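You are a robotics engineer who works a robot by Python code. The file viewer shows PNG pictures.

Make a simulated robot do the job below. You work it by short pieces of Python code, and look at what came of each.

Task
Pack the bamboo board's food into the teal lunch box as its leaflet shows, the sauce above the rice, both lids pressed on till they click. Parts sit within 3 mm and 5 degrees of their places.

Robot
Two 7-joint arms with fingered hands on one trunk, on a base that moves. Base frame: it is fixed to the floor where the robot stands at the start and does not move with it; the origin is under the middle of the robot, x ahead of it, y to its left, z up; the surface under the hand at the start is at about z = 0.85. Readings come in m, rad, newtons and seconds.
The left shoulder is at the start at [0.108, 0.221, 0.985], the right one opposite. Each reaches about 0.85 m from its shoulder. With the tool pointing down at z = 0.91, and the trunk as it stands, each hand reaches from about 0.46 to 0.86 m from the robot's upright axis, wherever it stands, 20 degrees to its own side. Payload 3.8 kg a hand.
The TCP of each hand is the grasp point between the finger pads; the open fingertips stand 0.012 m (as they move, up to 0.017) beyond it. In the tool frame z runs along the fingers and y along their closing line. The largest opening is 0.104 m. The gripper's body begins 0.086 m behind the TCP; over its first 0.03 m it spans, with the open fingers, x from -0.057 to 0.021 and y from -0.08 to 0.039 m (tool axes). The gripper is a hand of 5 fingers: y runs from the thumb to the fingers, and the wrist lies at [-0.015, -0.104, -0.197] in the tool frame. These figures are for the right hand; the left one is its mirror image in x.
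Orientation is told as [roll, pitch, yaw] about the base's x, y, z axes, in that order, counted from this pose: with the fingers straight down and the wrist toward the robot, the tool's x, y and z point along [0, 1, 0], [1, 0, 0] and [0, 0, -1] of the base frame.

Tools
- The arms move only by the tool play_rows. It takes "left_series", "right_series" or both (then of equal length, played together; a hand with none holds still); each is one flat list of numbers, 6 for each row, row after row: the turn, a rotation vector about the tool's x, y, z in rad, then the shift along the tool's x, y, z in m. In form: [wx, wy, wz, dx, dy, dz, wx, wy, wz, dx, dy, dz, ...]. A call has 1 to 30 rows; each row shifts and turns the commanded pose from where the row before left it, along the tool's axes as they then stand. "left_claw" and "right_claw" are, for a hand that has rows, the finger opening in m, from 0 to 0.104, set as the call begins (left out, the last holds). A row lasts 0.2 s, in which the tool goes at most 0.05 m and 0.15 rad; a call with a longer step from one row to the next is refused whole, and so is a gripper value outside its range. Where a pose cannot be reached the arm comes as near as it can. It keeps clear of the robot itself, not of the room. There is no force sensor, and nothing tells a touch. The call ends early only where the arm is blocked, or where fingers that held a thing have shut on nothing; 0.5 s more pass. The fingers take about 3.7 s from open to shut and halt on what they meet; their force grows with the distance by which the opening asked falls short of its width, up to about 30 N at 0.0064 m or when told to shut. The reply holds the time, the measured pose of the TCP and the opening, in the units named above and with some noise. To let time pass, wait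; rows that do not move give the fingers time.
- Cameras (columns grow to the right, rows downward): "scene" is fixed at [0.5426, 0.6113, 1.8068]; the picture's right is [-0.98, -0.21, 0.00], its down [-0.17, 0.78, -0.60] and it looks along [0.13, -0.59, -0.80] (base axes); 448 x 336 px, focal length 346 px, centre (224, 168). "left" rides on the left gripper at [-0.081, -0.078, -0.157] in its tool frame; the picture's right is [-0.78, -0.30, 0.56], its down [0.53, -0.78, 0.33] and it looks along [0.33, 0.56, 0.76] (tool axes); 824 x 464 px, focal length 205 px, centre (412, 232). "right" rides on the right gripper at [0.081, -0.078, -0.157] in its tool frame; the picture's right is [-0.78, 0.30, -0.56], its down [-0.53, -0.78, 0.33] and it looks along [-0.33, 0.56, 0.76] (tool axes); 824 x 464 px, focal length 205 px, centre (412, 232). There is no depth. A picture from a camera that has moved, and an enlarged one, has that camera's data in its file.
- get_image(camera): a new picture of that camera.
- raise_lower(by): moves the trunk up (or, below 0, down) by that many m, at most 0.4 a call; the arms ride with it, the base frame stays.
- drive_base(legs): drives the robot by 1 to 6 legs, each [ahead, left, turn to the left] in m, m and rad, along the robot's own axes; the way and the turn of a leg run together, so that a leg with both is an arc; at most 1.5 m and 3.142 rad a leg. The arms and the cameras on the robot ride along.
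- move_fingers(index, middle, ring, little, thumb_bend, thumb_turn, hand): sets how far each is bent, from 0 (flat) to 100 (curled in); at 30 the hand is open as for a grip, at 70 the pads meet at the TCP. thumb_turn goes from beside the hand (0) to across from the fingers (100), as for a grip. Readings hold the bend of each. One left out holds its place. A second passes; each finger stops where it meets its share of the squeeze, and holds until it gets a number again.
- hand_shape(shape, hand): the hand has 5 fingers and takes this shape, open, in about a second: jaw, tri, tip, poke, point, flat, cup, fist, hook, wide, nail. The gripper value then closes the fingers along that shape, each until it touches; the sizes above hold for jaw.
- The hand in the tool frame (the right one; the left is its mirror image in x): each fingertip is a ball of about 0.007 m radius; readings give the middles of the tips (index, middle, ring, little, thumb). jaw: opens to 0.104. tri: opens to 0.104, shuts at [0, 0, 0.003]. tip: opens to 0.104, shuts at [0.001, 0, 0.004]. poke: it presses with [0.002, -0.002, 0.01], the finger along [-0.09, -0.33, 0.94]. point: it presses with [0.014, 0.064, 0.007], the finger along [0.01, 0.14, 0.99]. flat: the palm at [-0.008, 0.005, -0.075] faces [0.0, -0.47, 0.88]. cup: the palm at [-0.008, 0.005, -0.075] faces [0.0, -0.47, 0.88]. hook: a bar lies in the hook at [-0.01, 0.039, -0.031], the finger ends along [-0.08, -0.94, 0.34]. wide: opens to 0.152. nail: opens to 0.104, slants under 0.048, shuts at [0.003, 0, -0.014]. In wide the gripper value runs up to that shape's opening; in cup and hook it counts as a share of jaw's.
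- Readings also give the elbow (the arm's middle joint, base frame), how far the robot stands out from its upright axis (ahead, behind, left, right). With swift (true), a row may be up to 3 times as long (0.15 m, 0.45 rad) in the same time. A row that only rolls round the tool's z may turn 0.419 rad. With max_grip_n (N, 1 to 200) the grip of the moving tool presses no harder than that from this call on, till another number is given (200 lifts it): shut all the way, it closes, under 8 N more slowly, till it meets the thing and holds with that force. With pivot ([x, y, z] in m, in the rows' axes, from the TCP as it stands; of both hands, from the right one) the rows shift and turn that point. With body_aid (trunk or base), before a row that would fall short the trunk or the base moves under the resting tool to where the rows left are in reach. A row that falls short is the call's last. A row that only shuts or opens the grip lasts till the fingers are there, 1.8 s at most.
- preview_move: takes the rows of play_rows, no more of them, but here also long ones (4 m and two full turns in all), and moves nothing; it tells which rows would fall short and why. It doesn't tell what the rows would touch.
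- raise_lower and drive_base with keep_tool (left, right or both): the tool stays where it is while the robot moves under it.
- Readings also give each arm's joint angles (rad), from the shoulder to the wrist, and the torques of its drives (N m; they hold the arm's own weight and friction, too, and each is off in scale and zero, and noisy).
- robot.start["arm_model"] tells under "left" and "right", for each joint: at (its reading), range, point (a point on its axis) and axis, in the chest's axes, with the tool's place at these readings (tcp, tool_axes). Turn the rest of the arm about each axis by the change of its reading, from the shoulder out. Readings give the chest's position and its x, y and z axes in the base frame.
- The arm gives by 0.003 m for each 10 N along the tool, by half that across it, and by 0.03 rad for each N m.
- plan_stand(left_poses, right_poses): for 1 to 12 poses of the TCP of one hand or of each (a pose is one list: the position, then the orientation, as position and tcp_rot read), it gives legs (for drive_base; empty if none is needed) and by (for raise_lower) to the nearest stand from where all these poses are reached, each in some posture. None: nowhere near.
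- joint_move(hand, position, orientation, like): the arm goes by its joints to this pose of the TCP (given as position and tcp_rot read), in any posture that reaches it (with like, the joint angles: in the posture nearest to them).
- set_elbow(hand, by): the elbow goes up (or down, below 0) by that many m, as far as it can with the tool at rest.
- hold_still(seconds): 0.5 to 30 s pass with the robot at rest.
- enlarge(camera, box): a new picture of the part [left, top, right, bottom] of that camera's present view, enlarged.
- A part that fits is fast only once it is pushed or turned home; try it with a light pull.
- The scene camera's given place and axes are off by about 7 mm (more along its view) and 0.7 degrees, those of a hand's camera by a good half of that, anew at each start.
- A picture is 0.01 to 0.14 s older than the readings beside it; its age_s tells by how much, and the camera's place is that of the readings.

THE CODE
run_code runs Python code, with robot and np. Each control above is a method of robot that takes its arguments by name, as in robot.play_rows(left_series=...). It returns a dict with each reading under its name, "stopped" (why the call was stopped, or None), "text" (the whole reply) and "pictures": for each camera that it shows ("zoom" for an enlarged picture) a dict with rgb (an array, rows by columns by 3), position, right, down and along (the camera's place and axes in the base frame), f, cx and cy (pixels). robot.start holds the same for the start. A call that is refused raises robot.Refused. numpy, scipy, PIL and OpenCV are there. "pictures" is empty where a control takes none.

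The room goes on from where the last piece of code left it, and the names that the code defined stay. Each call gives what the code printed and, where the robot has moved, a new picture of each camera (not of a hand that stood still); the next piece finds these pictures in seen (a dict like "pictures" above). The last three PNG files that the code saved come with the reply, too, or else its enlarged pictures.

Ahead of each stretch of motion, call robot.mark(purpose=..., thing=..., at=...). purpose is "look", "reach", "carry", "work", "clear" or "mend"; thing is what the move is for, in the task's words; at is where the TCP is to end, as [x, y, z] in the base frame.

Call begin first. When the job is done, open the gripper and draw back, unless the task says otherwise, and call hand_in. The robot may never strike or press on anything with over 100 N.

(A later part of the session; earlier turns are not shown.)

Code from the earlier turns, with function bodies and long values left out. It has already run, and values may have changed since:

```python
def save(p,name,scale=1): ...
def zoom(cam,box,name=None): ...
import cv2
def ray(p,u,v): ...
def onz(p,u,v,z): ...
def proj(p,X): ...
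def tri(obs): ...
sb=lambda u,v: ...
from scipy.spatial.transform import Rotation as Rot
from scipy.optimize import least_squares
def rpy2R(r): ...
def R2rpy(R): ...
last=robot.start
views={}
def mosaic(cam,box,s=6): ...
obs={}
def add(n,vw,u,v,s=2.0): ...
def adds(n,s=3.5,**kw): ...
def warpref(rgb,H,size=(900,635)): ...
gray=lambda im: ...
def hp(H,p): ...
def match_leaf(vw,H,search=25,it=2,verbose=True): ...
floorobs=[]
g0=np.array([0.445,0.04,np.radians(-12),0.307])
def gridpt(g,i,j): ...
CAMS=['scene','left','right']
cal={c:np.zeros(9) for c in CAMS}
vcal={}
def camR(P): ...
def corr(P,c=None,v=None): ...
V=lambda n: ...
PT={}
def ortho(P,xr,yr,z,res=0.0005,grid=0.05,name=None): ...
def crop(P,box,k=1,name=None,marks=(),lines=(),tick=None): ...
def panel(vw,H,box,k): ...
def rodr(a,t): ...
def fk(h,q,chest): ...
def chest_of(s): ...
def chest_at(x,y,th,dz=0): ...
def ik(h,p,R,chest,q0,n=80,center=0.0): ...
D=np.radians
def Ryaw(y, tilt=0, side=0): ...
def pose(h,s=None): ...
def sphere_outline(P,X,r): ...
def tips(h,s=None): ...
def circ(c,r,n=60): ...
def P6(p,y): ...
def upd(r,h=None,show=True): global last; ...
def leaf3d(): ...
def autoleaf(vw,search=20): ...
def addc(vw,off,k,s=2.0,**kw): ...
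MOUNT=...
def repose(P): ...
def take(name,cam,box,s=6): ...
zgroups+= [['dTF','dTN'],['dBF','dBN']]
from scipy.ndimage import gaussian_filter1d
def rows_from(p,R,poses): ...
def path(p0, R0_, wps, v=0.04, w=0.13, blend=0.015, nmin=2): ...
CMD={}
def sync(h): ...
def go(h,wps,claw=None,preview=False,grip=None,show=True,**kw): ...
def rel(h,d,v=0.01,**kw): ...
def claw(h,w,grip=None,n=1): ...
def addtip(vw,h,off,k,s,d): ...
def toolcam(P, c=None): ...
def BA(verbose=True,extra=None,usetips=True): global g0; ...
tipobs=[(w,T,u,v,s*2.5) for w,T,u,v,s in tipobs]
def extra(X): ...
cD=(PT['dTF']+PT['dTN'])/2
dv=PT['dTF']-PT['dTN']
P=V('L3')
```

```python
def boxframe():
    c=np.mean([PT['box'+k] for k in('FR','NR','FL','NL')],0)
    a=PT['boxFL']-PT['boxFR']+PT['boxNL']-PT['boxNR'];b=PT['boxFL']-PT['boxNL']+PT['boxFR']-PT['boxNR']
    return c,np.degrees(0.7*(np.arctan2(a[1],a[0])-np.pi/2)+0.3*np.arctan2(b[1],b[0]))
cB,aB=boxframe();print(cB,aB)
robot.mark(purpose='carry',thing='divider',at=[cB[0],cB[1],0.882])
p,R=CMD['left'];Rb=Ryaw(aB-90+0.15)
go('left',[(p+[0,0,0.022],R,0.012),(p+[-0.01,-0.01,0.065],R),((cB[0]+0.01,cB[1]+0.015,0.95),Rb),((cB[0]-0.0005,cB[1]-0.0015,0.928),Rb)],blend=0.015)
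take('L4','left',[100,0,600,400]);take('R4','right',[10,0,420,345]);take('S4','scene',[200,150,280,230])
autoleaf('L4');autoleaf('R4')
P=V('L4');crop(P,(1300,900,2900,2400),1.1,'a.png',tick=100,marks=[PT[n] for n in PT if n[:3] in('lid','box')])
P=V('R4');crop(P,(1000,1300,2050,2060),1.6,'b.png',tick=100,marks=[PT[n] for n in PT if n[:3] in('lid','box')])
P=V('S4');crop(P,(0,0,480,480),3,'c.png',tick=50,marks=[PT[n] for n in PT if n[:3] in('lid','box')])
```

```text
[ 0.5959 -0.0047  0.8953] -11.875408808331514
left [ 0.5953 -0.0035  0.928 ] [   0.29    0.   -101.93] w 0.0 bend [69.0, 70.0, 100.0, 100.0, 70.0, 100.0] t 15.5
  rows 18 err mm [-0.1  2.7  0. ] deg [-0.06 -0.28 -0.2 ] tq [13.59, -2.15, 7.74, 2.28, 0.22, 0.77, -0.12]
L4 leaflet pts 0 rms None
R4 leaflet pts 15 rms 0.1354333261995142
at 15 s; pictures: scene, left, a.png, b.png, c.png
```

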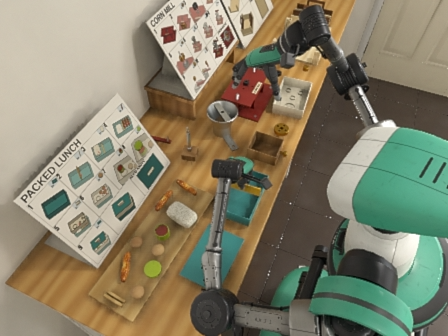

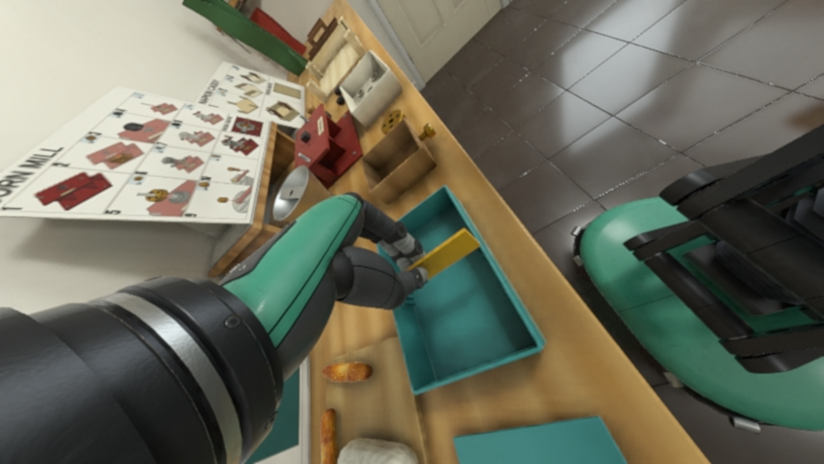

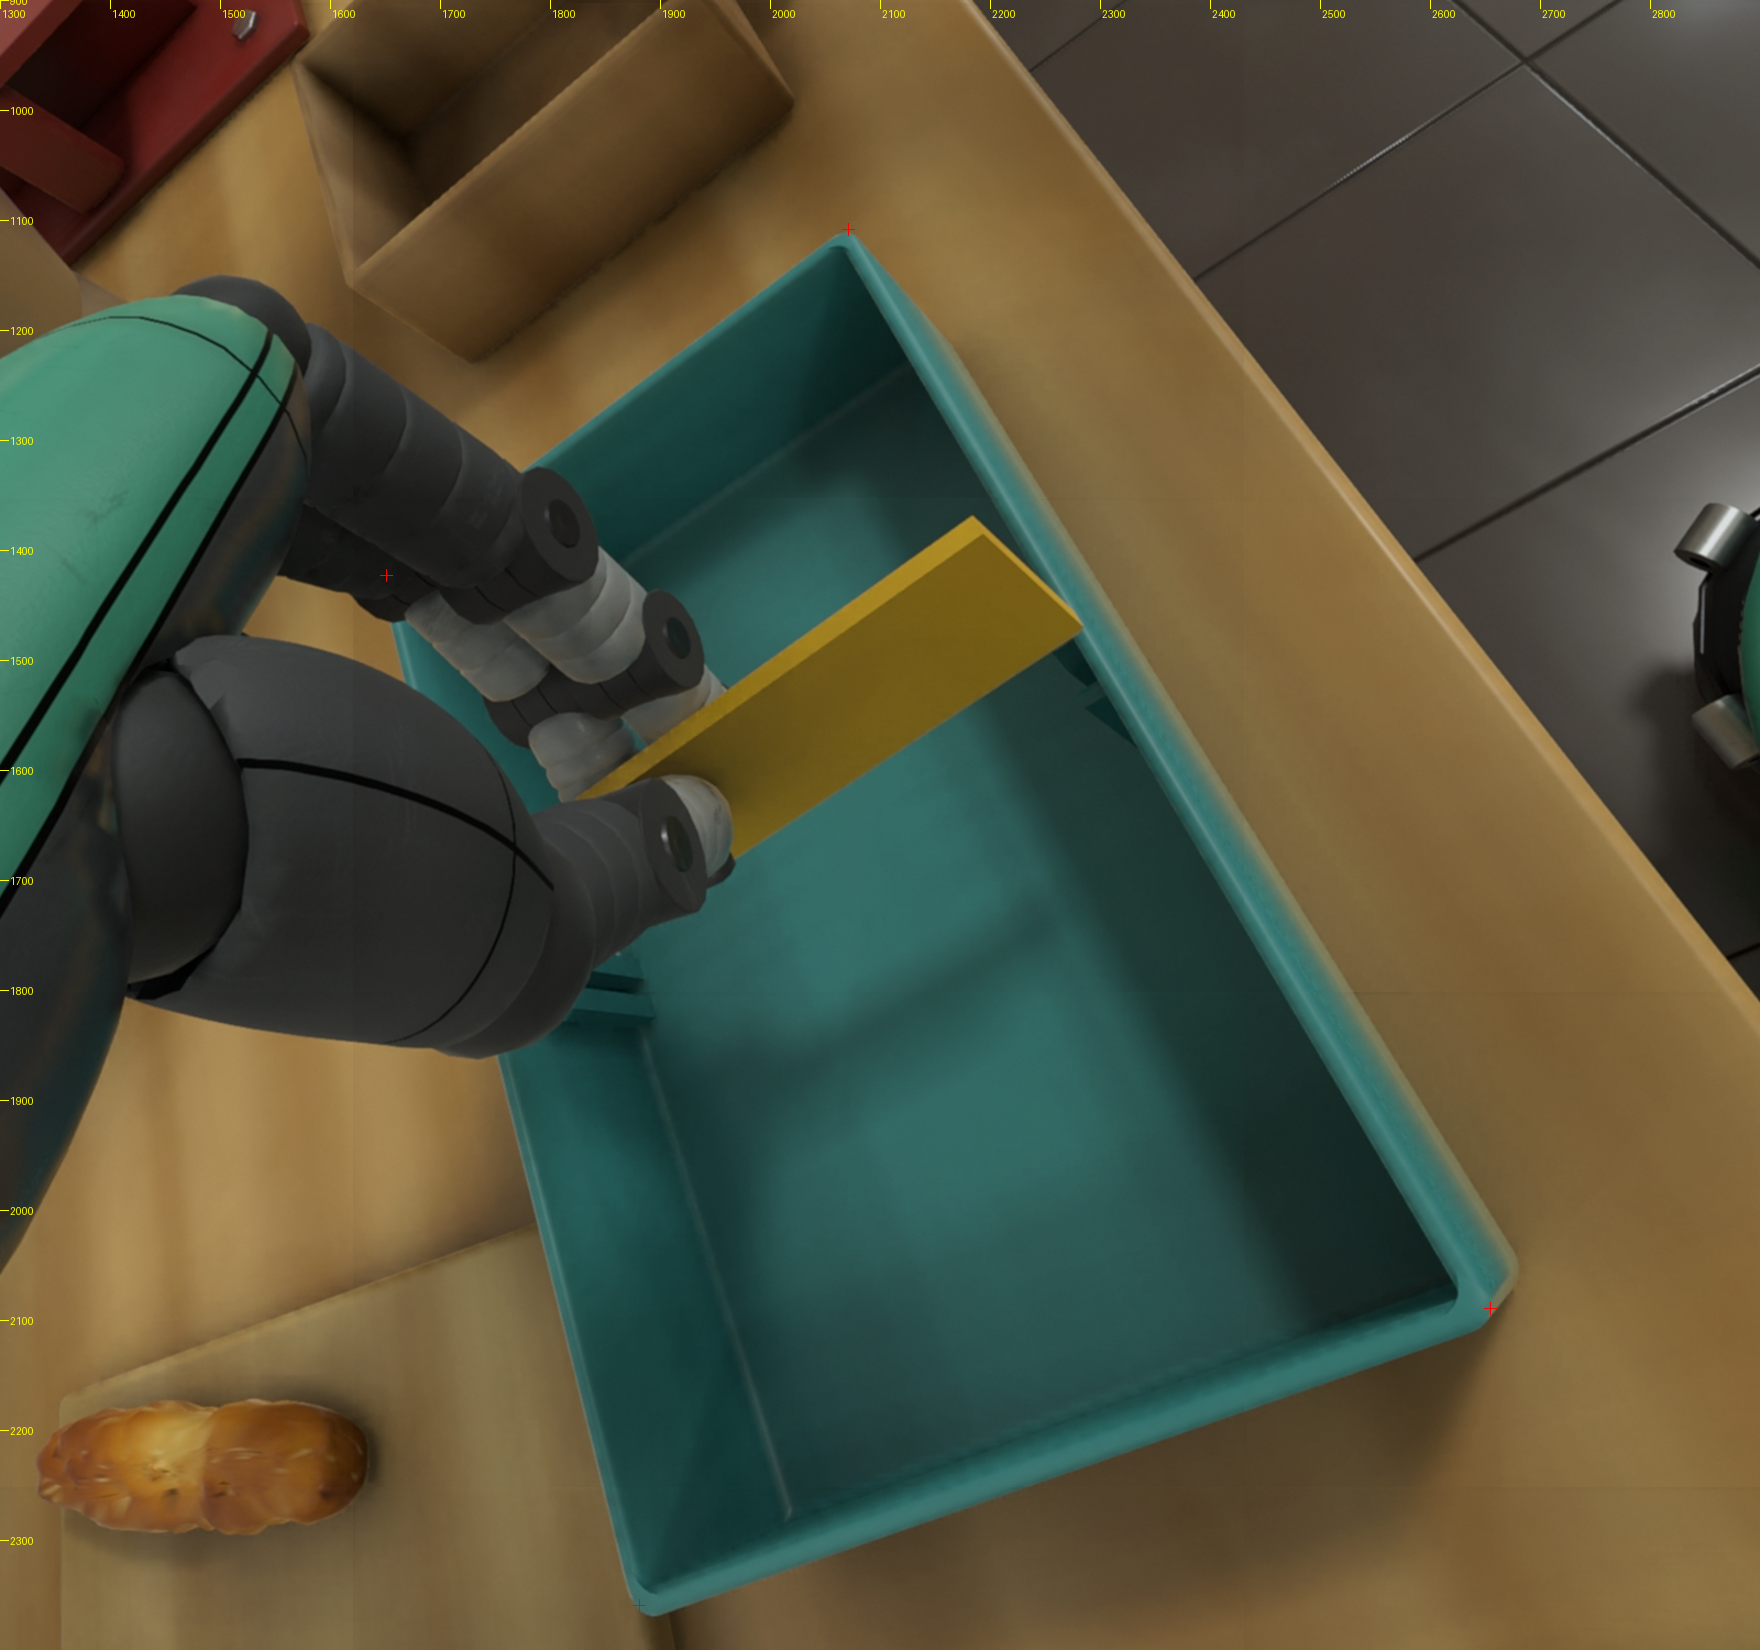

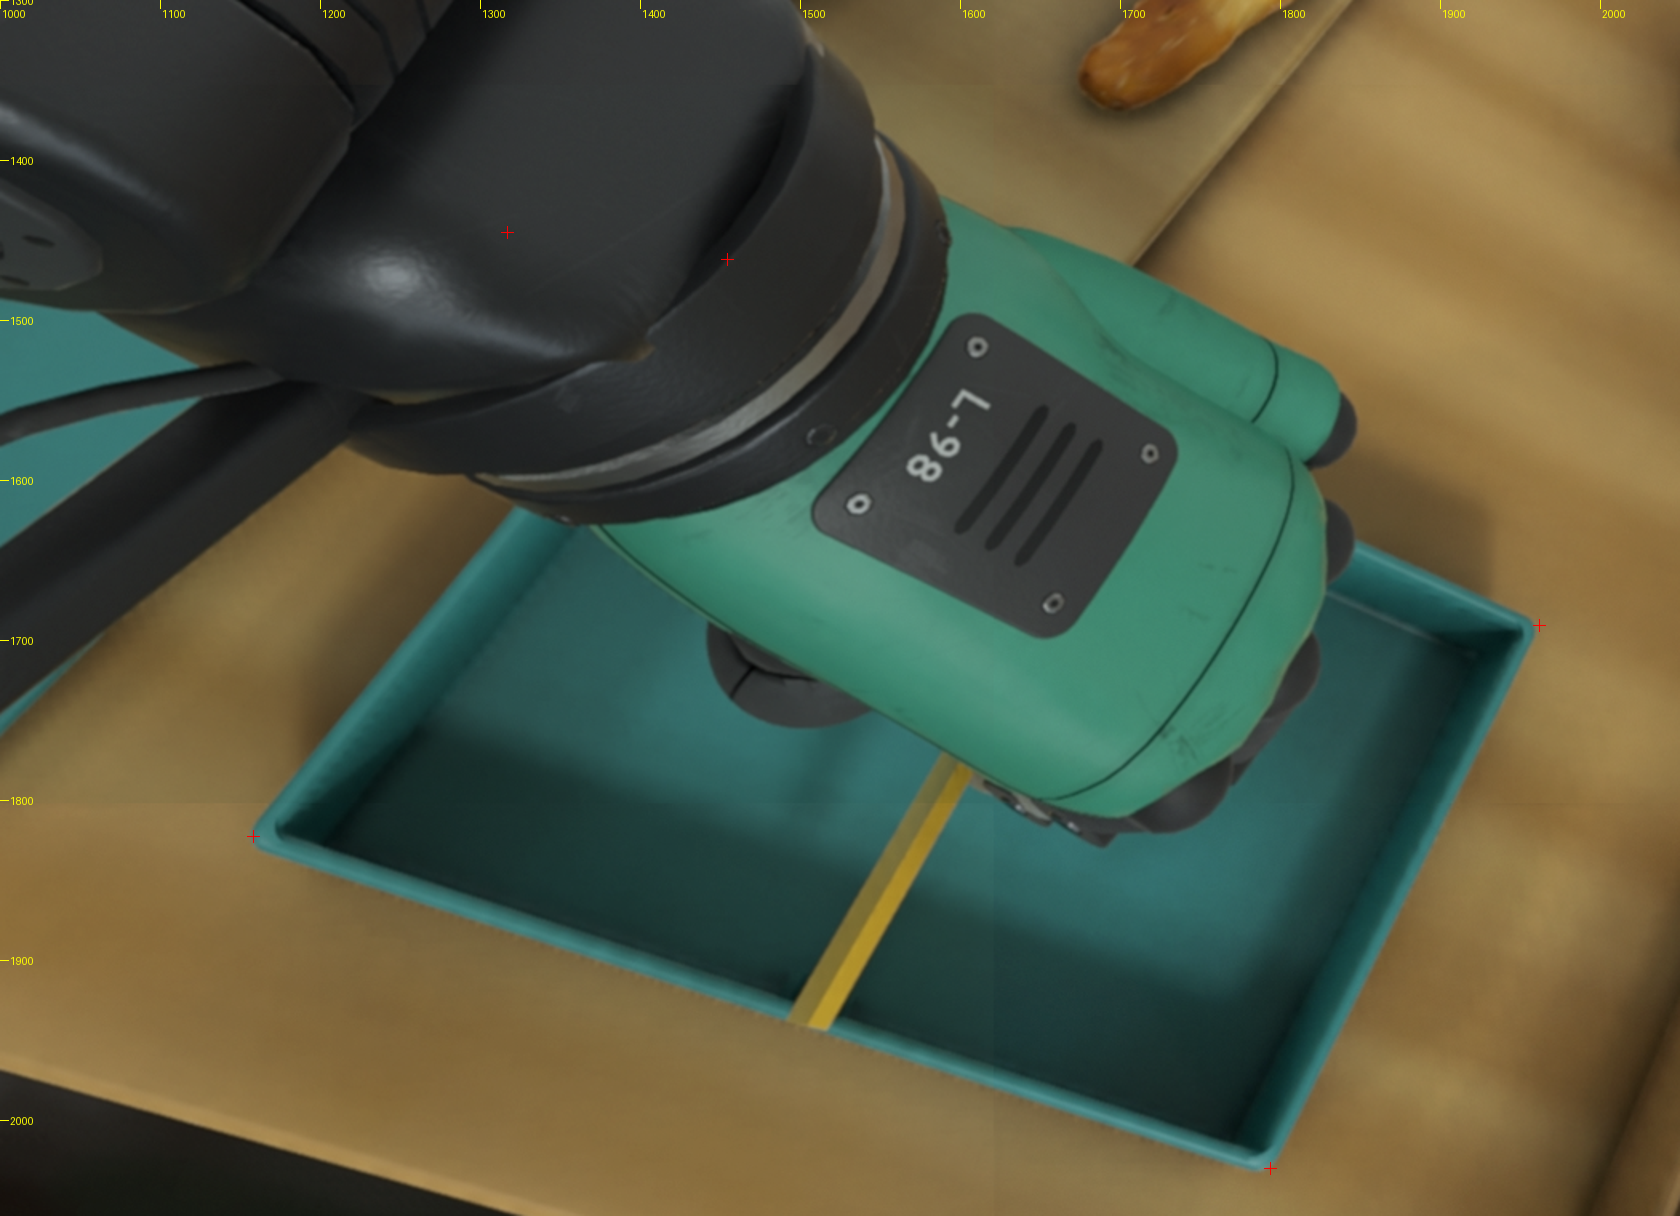

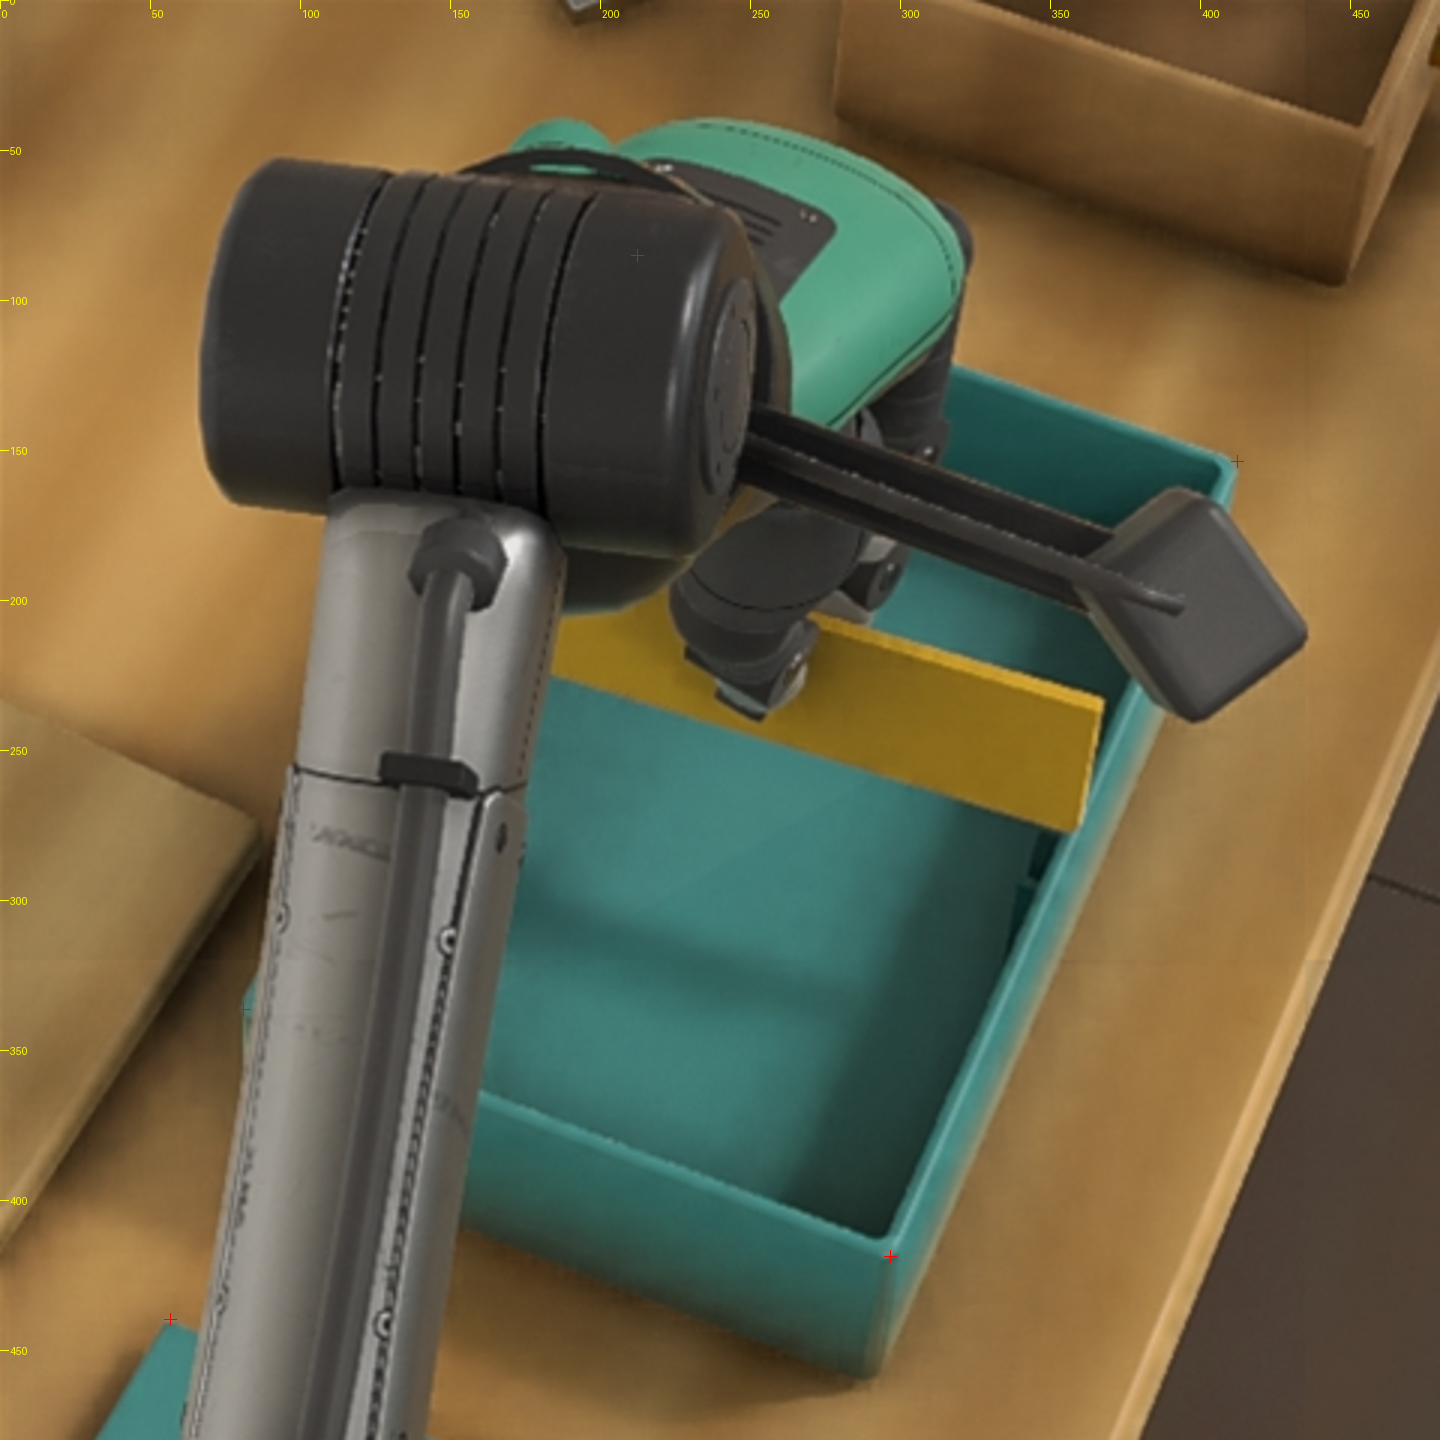

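```python
def autofloor(vw,rng=4):
    P=V(vw);G=cv2.cvtColor(P['rgb'],cv2.COLOR_RGB2GRAY).astype(np.float32);n=0
    global floorobs
    floorobs=[f for f in floorobs if f[0]!=vw]
    for i in range(-rng,rng):
        for j in range(-7,6):
            a=np.arange(-60,61)*0.002/g0[3]
            X=gridpt(g0,i,j)+(gridpt(g0,1,0)-gridpt(g0,0,0))*a[:,None,None]+(gridpt(g0,0,1)-gridpt(g0,0,0))*a[None,:,None]
            if ((X-P['position'])@P['along']).min()<0.1: continue
            uv=proj(P,X).astype(np.float32)-0.5
            if uv.min()<5 or uv[...,0].max()>G.shape[1]-5 or uv[...,1].max()>G.shape[0]-5: continue
            W=cv2.remap(G,uv[...,0],uv[...,1],cv2.INTER_LINEAR)
            if W.mean()>110 or W.std()>16: continue
            o=[]
            for ax in(1,0):
                pr=np.median(W,axis=ax);pr=pr-gaussian_filter1d(pr,8);k=40+np.argmin(gaussian_filter1d(pr,1)[40:81])
                if pr[k]>-6: break
                w=np.clip(-pr[k-4:k+5],0,None);o.append((w@np.arange(k-4,k+5)/w.sum()-60)*0.002/g0[3])
            if len(o)==2:
                u,v=proj(P,gridpt(g0,i+o[0],j+o[1]));floorobs.append((vw,i,j,u,v));n+=1
    return n
addc('L4',(1300,900),1.1,3,boxNR=(846,231),boxNL=(1495,1316),boxFL=(640,1614),bolt=(242,24))
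addc('S4',(0,0),3,1.5,boxNR=(1237,460),boxNL=(890,1256),lidFR=(168,1320))
addc('R4',(1000,1300),1.6,2,boxNR=(1270,1172),boxNL=(247,844),boxFR=(1538,626))
print(autofloor('L4'),autofloor('R1'))
sd=BA(extra=extra)
cB,aB=boxframe();print(cB,aB)
def Rz(a): return rodr([0,0,1],D(a))
def fitrigid(p0,R0_,O,prior=None,show=True):
    # O: (view,off,k,uv,point) or (view,off,k,uv,point,dir)
    Ps={o[0]:V(o[0]) for o in O}
    def res(x):
        R=Rot.from_rotvec(x[3:]).as_matrix()@R0_;r=[]
        for o in O:
            P=Ps[o[0]];uv=np.array(o[1])+np.array(o[3])/o[2];X=p0+x[:3]+R@np.array(o[4]);q=proj(P,X)
            if len(o)==5: r+=list(q-uv)
            else:
                d=proj(P,X+0.01*R@np.array(o[5],float))-q;d/=np.linalg.norm(d);r.append(d[0]*(uv-q)[1]-d[1]*(uv-q)[0])
        if prior is not None: r+=list(x/np.array(prior))
        return np.array(r)
    s=least_squares(res,np.zeros(6),x_scale=0.01)
    if show: print('res',s.fun.round(1),'sd',np.sqrt(np.diag(np.linalg.inv(s.jac.T@s.jac))))
    return p0+s.x[:3],Rot.from_rotvec(s.x[3:]).as_matrix()@R0_
hl,ht,hh=0.0568,0.0015,0.016
TL,TR,BL=(-hl,ht,hh),(-hl,-ht,hh),(-hl,ht,-hh);ex=(1,0,0)
a=('L4',(1300,900),1.1);b=('R4',(1000,1300),1.6);c=('S4',(0,0),3)
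O=[a+((983,532),TL),a+((973,515),TR),a+((1083,626),BL),a+((640,779),TL,ex),a+((580,796),TR,ex),a+((735,857),BL,ex),
b+((808,1026),TL),b+((826,1031),TR),b+((786,1019),BL),b+((961,762),TL,ex),b+((975,772),TR,ex),b+((944,753),BL,ex),
c+((1102,710),TL),c+((1105,700),TR),c+((1077,833),BL),c+((553,675),BL,ex),c+((810,612),TR,ex)]
pD,RD=fitrigid(np.array([0.596,0,0.918]),Rz(aB),O)
print(Rz(aB).T@(pD-cB),np.degrees(Rot.from_matrix(Rz(aB).T@RD).as_euler('xyz')))
for s_ in(-1,1): print(Rz(aB).T@(pD+RD@[s_*hl,0,-hh]-cB))
p,R=pose('left');print(R.T@(pD-p),last['left_fingertips'])
```

```text
4 0
scene [ 0.0023  0.0171  0.0008 -0.0004 -0.0067 -0.0028]  sd [0.0014 0.0017 0.0017 0.0017 0.0017 0.0017]
left [ 0.0012 -0.0059  0.0024 -0.0006  0.0007  0.0001]  sd [0.0014 0.0012 0.0015 0.0007 0.0006 0.0011]
right [-0.0026 -0.0025 -0.0059 -0.0014 -0.0024  0.0078]  sd [0.0016 0.0014 0.0016 0.0009 0.0008 0.0013]
cost 32.20757261320831 n 633
S0 rms 0.65 [ 0. -0.  0. -0. -0.  0.] []
L0 rms 0.74 [-0.1  0.4 -0.4 -0.1 -0.2 -0.4] []
R0 rms 0.86 [-0.1 -1.3  0.4  0.2  0.  -0.5] []
L1 rms 0.56 [-0.1 -0.5 -0.2  0.   0.4  0.1] []
R1 rms 0.37 [ 0.6  0.1 -0.1  0.4  0.4 -0.7] []
L2 rms 0.47 [-0.5  0.   0.6  0.   0.8 -0.1] []
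R2 rms 0.25 [-0.3  0.6 -0.3 -0.2 -0.1  0.6] []
L4 rms 0.81 [ 0.3 -0.   0.1  0.1 -0.2  0.3] []
R4 rms 0.5 [-0.4  0.5 -0.1 -0.3 -0.1  0.7] []
S4 rms 0.33 [-0.  0. -0.  0.  0. -0.] []
tips [('L2', [2.0, -9.0]), ('L2', [5.0, -5.0]), ('L2', [1.0, 6.0]), ('L0', [-4.0, -4.0]), ('L0', [3.0, -6.0]), ('L0', [-2.0, -4.0]), ('L0', [-11.0, -12.0]), ('R0', [-2.0, -1.0]), ('R0', [-3.0, -8.0]), ('R0', [-7.0, 2.0]), ('R0', [-0.0, -13.0])]
[ 0.596  -0.0044  0.8955] -11.839624667419042
res [ 0.6  1.   0.   1.   0.8  0.5 -1.6  1.1  0.6  0.5  0.4  1.1  0.4  0.7  2.   0.6  0.3  0.8 -0.9 -0.9 -0.3 -1.8  0.5 -2.2 -2.1 -1.4] sd [0.0001 0.0001 0.0003 0.004  0.0042 0.0029]
[-0.003   0.0017  0.0225] [6.3996 0.937  3.0373]
[-0.0601  0.0004  0.0076]
[0.0534 0.0064 0.0057]
[-0.0021 -0.0009  0.0099] [[-0.0086, 0.0056, 0.0042], [0.0088, 0.0065, 0.0035], [0.0249, -0.0042, -0.0658], [0.0377, -0.0057, -0.0709], [-0.0014, -0.0066, 0.0015]]
at 15 s; pictures: none, as the robot has not moved
```

```python
def retarget(h,pO,RO,pT,RT):
    p,R=CMD[h];dR=RT@RO.T
    return pT+dR@(p-pO),dR@R
def B(x,y,z): return cB+Rz(aB)@np.array([x,y,z])
go('left',[retarget('left',pD,RD,B(0,0,hh+0.0025),Rz(aB))],v=0.006,w=0.04)
def boxlines(dz=0,inner=True):
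    L=[[B(.06*a,.09*b,dz) for a,b in((1,1),(1,-1),(-1,-1),(-1,1),(1,1))]]
    if inner: L.append([B(.0575*a,.0875*b,dz) for a,b in((1,1),(1,-1),(-1,-1),(-1,1),(1,1))])
    return L
def divlines(p,R): return [[p+R@np.array([hl*a,s*ht,hh*b]) for a,b in((1,1),(1,-1),(-1,-1),(-1,1),(1,1))] for s in(1,)]
take('L5','left',[360,170,570,410]);take('R5','right',[190,235,345,345]);take('S5','scene',[200,150,280,230])
Ls=divlines(B(0,0,hh+0.0025),Rz(aB));mk=[PT[n] for n in PT if n[:3] in('lid','box')]
crop(V('L5'),(0,0,1260,1440),1.2,'a.png',tick=100,marks=mk,lines=Ls)
crop(V('R5'),(0,0,930,660),2,'b.png',tick=100,marks=mk,lines=Ls)
crop(V('S5'),(0,0,480,480),3,'c.png',tick=50,marks=mk,lines=Ls)
```

```text
left [ 0.5985 -0.0054  0.9242] [   1.55   -6.3  -105.02] w 0.0 bend [69.0, 70.0, 100.0, 100.0, 70.0, 100.0] t 16.7
  rows 4 err mm [ 0.6  2.  -0.2] deg [-0.03 -0.28 -0.21] tq [14.01, -2.28, 7.86, 2.53, 0.43, 0.72, -0.06]
at 17 s; pictures: scene, left, a.png, b.png, c.png
```

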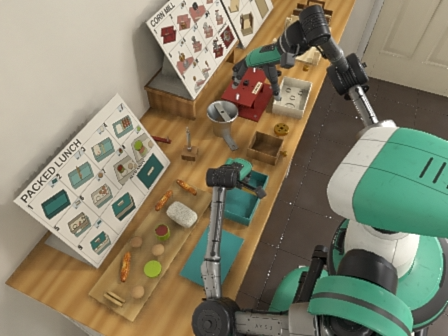

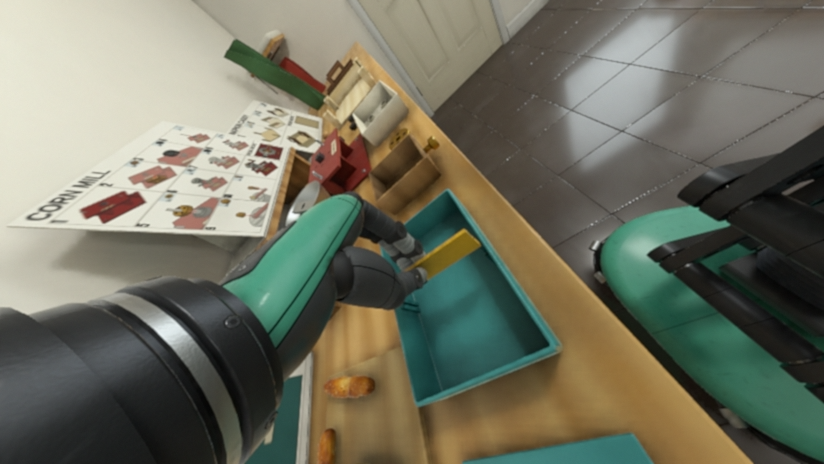

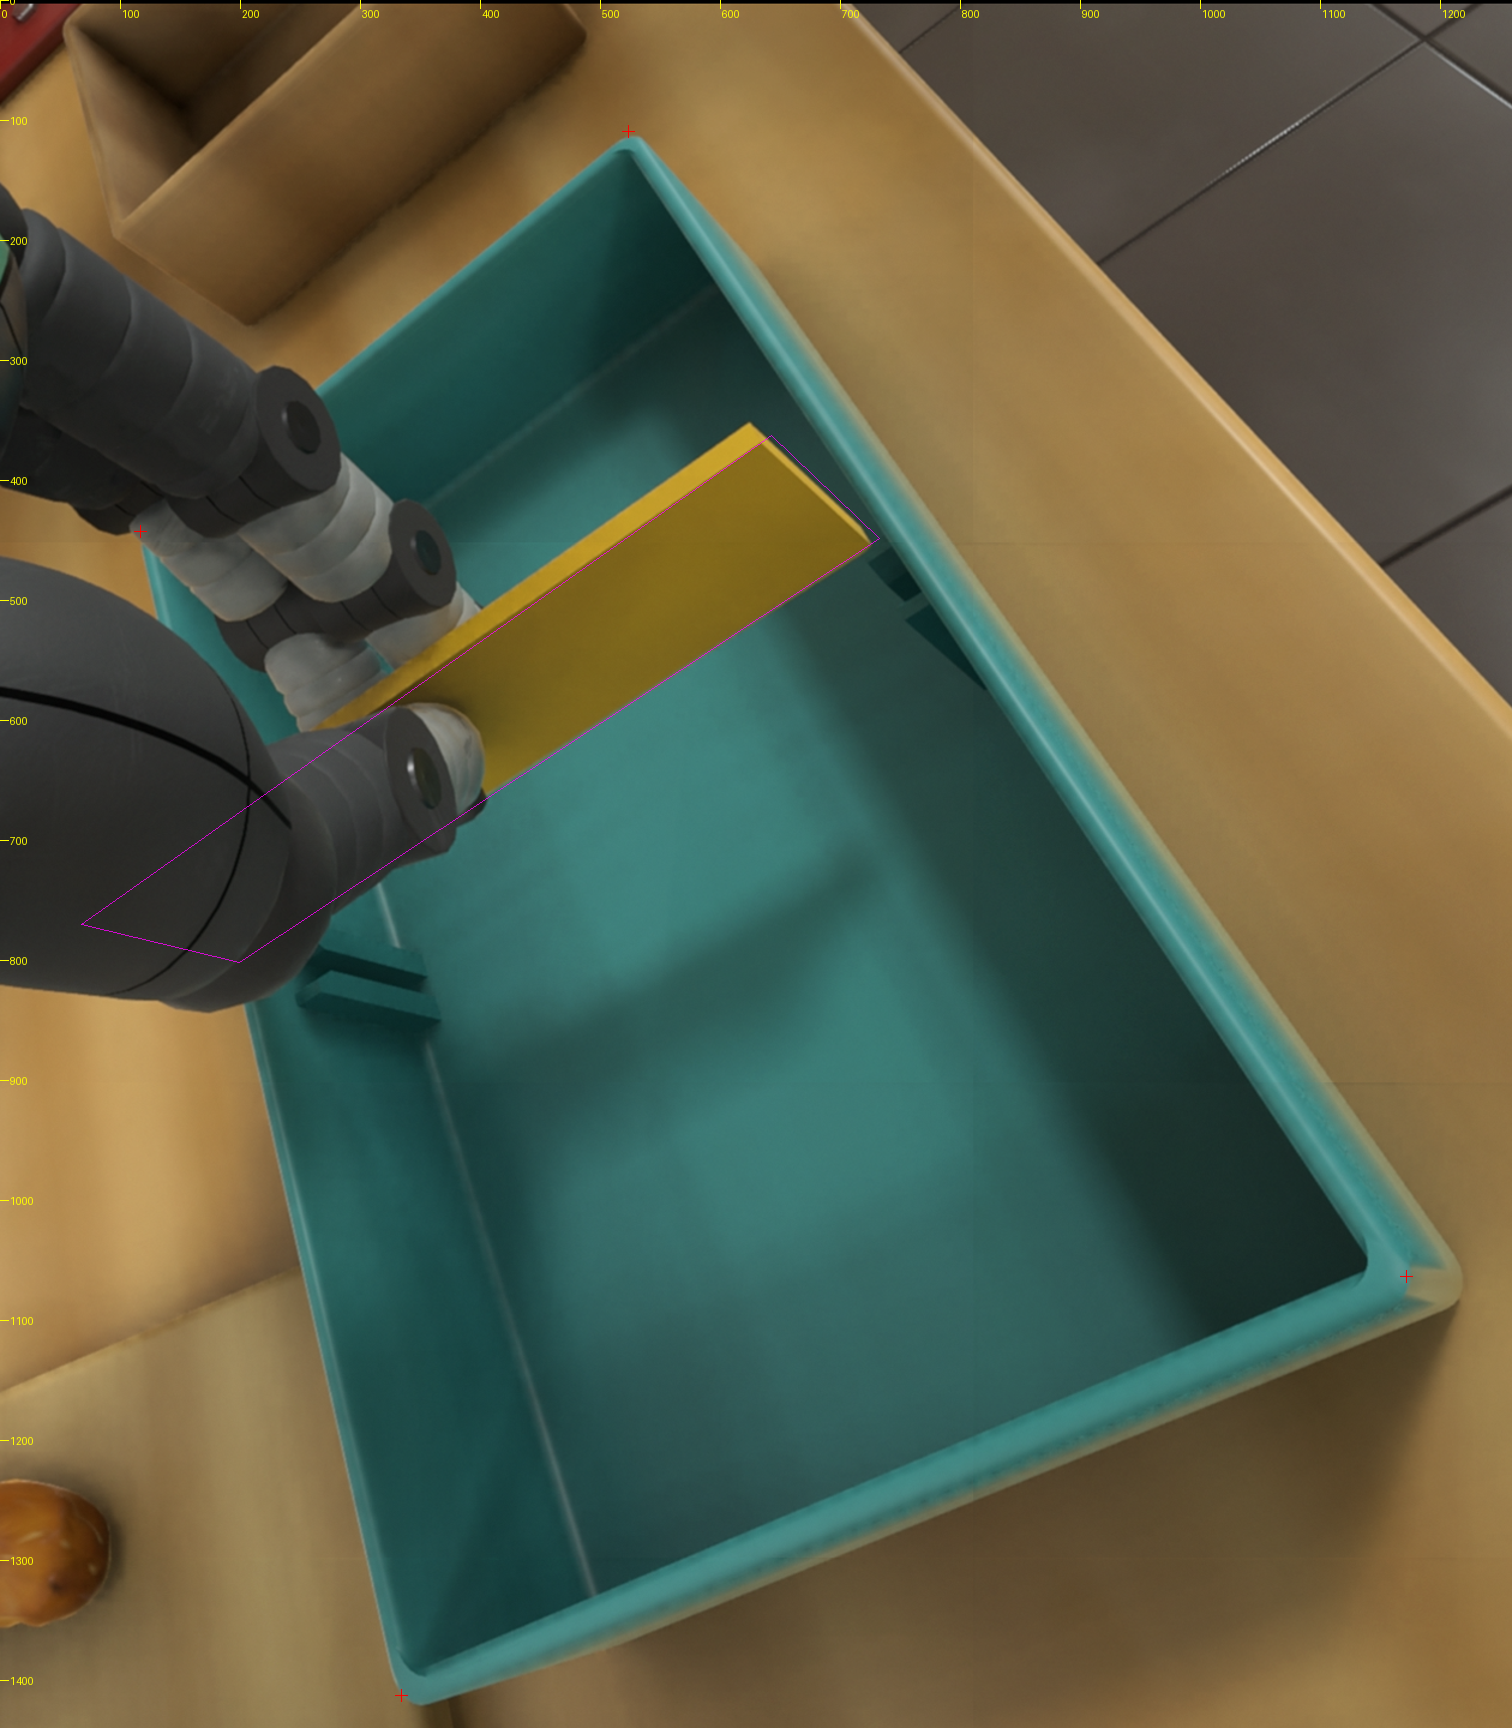

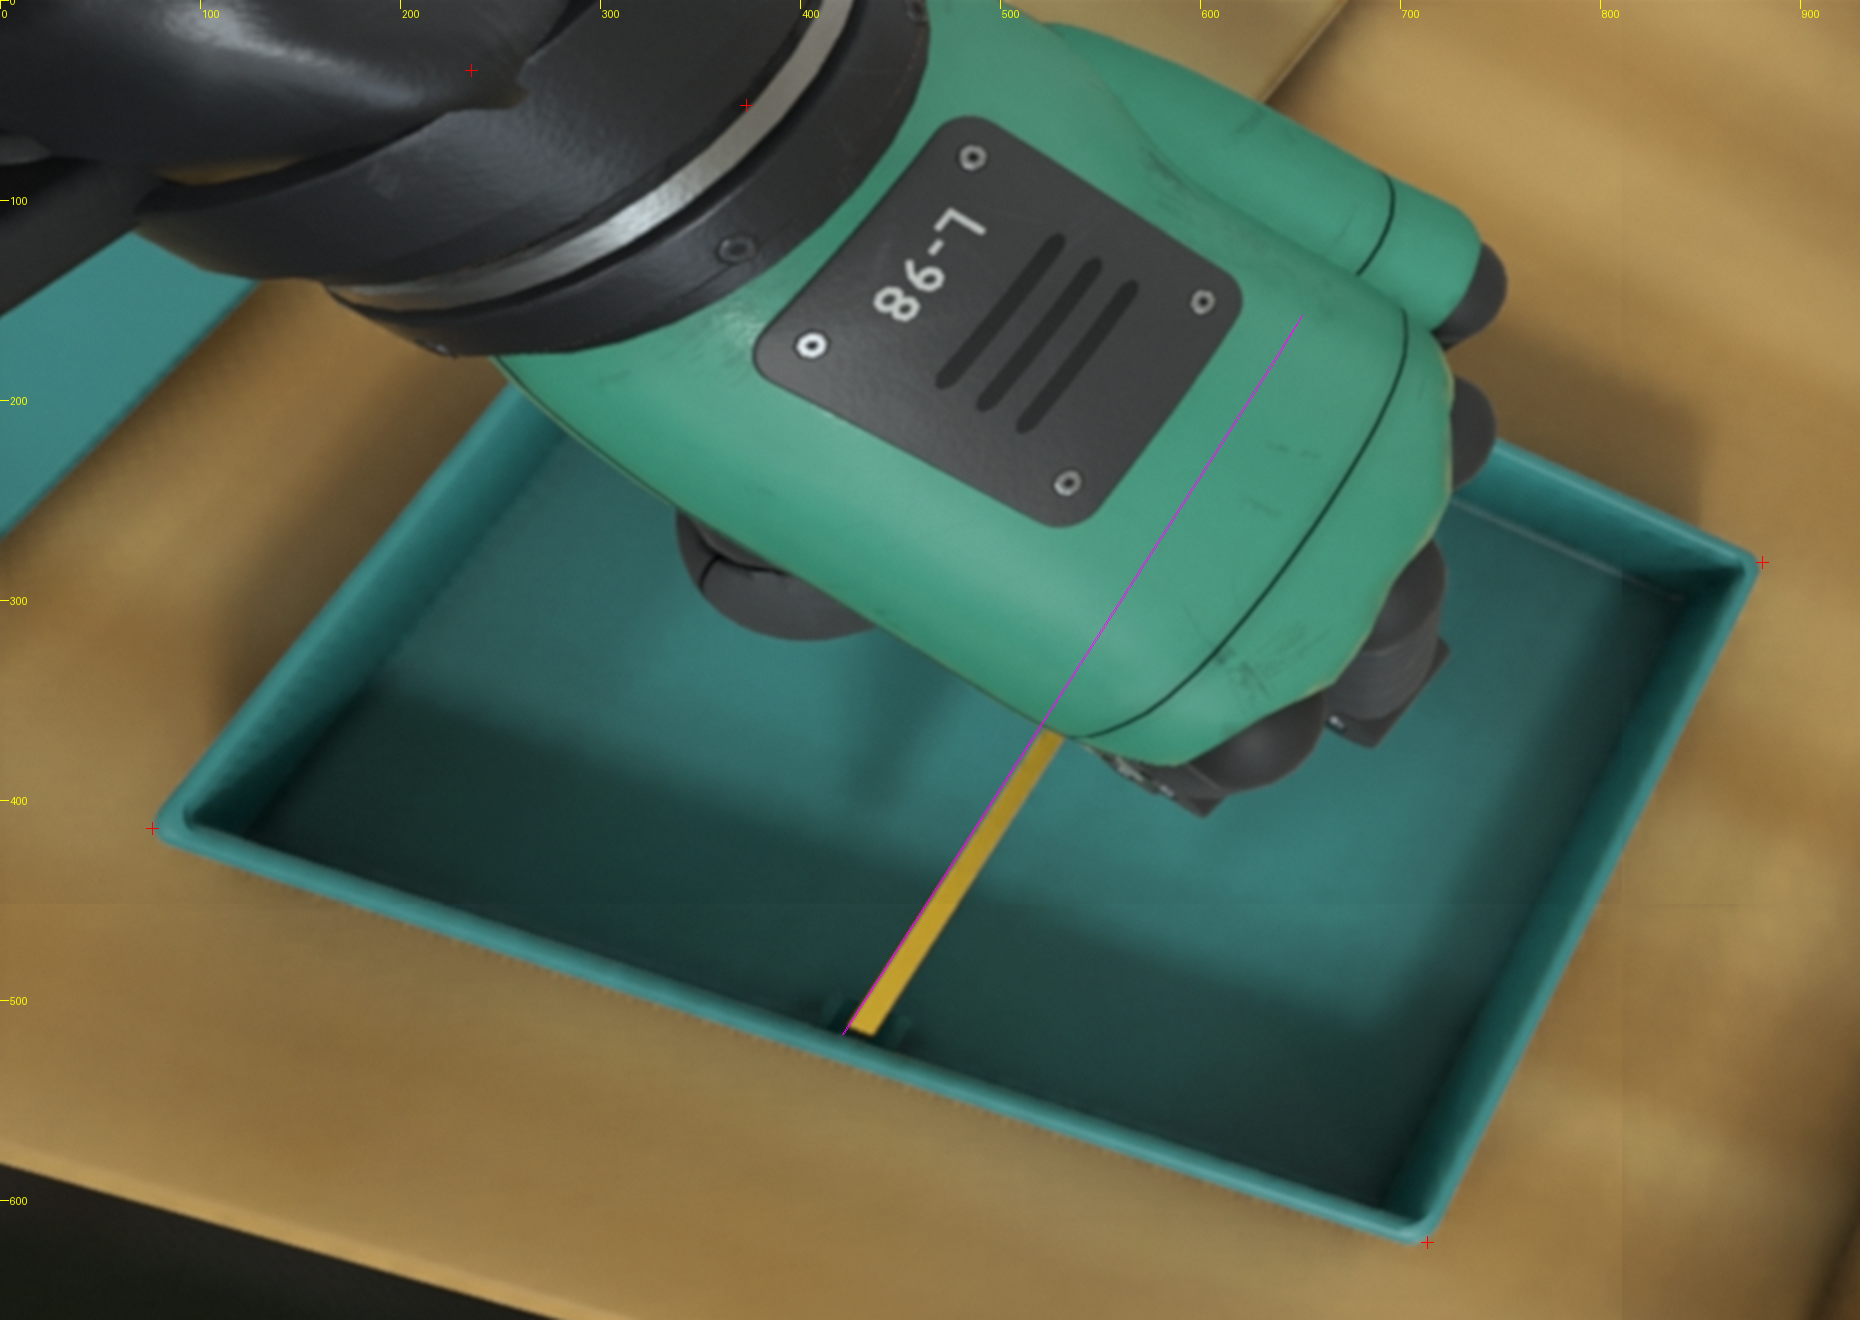

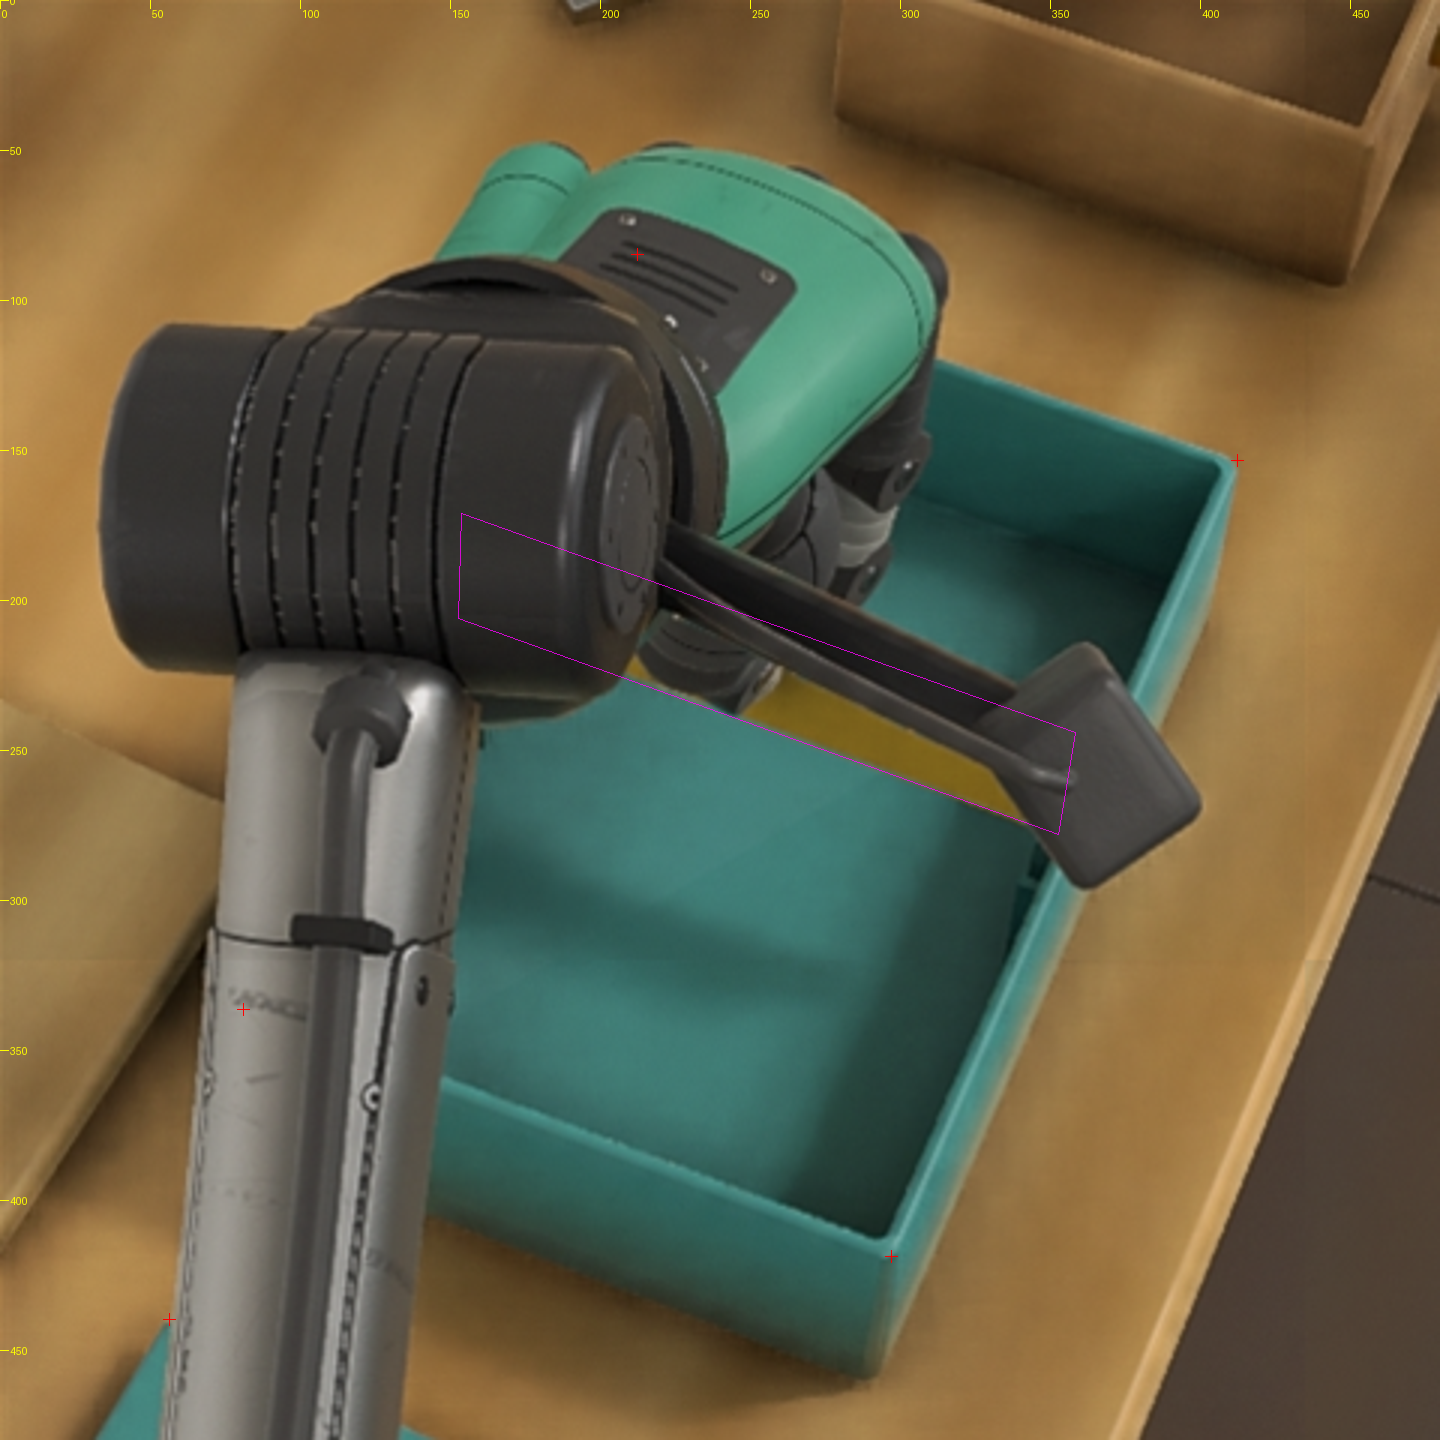

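```python
def dB(x,y,z): return Rz(aB)@np.array([x,y,z])
p,R=CMD['left']
go('left',[(p+dB(-0.0005,0,-0.002),R),(p+dB(-0.0005,0,-0.019),R)],v=0.005,blend=0.002)
take('L6','left',[360,170,600,420]);take('R6','right',[190,235,345,345])
Ls=divlines(B(0,0,hh+0.0025-0.019),Rz(aB))
crop(V('L6'),(0,0,1440,1500),1.0,'a.png',tick=100,marks=mk,lines=Ls)
crop(V('R6'),(0,0,930,660),1.5,'b.png',tick=100,marks=mk,lines=Ls);print(last['left_fingertips'])
```

```text
left [ 0.5989 -0.0055  0.9048] [   1.55   -6.3  -105.02] w 0.0 bend [69.0, 70.0, 100.0, 100.0, 70.0, 100.0] t 17.9
  rows 4 err mm [ 1.5  1.7 -0.6] deg [-0.03 -0.28 -0.21] tq [13.66, -1.72, 8.02, 3.17, 0.37, 0.83, -0.04]
[[-0.0086, 0.0056, 0.0042], [0.0083, 0.006, 0.0034], [0.0249, -0.0042, -0.0658], [0.0377, -0.0057, -0.0709], [-0.0014, -0.0066, 0.0015]]
at 18 s; pictures: scene, left, a.png, b.png
```

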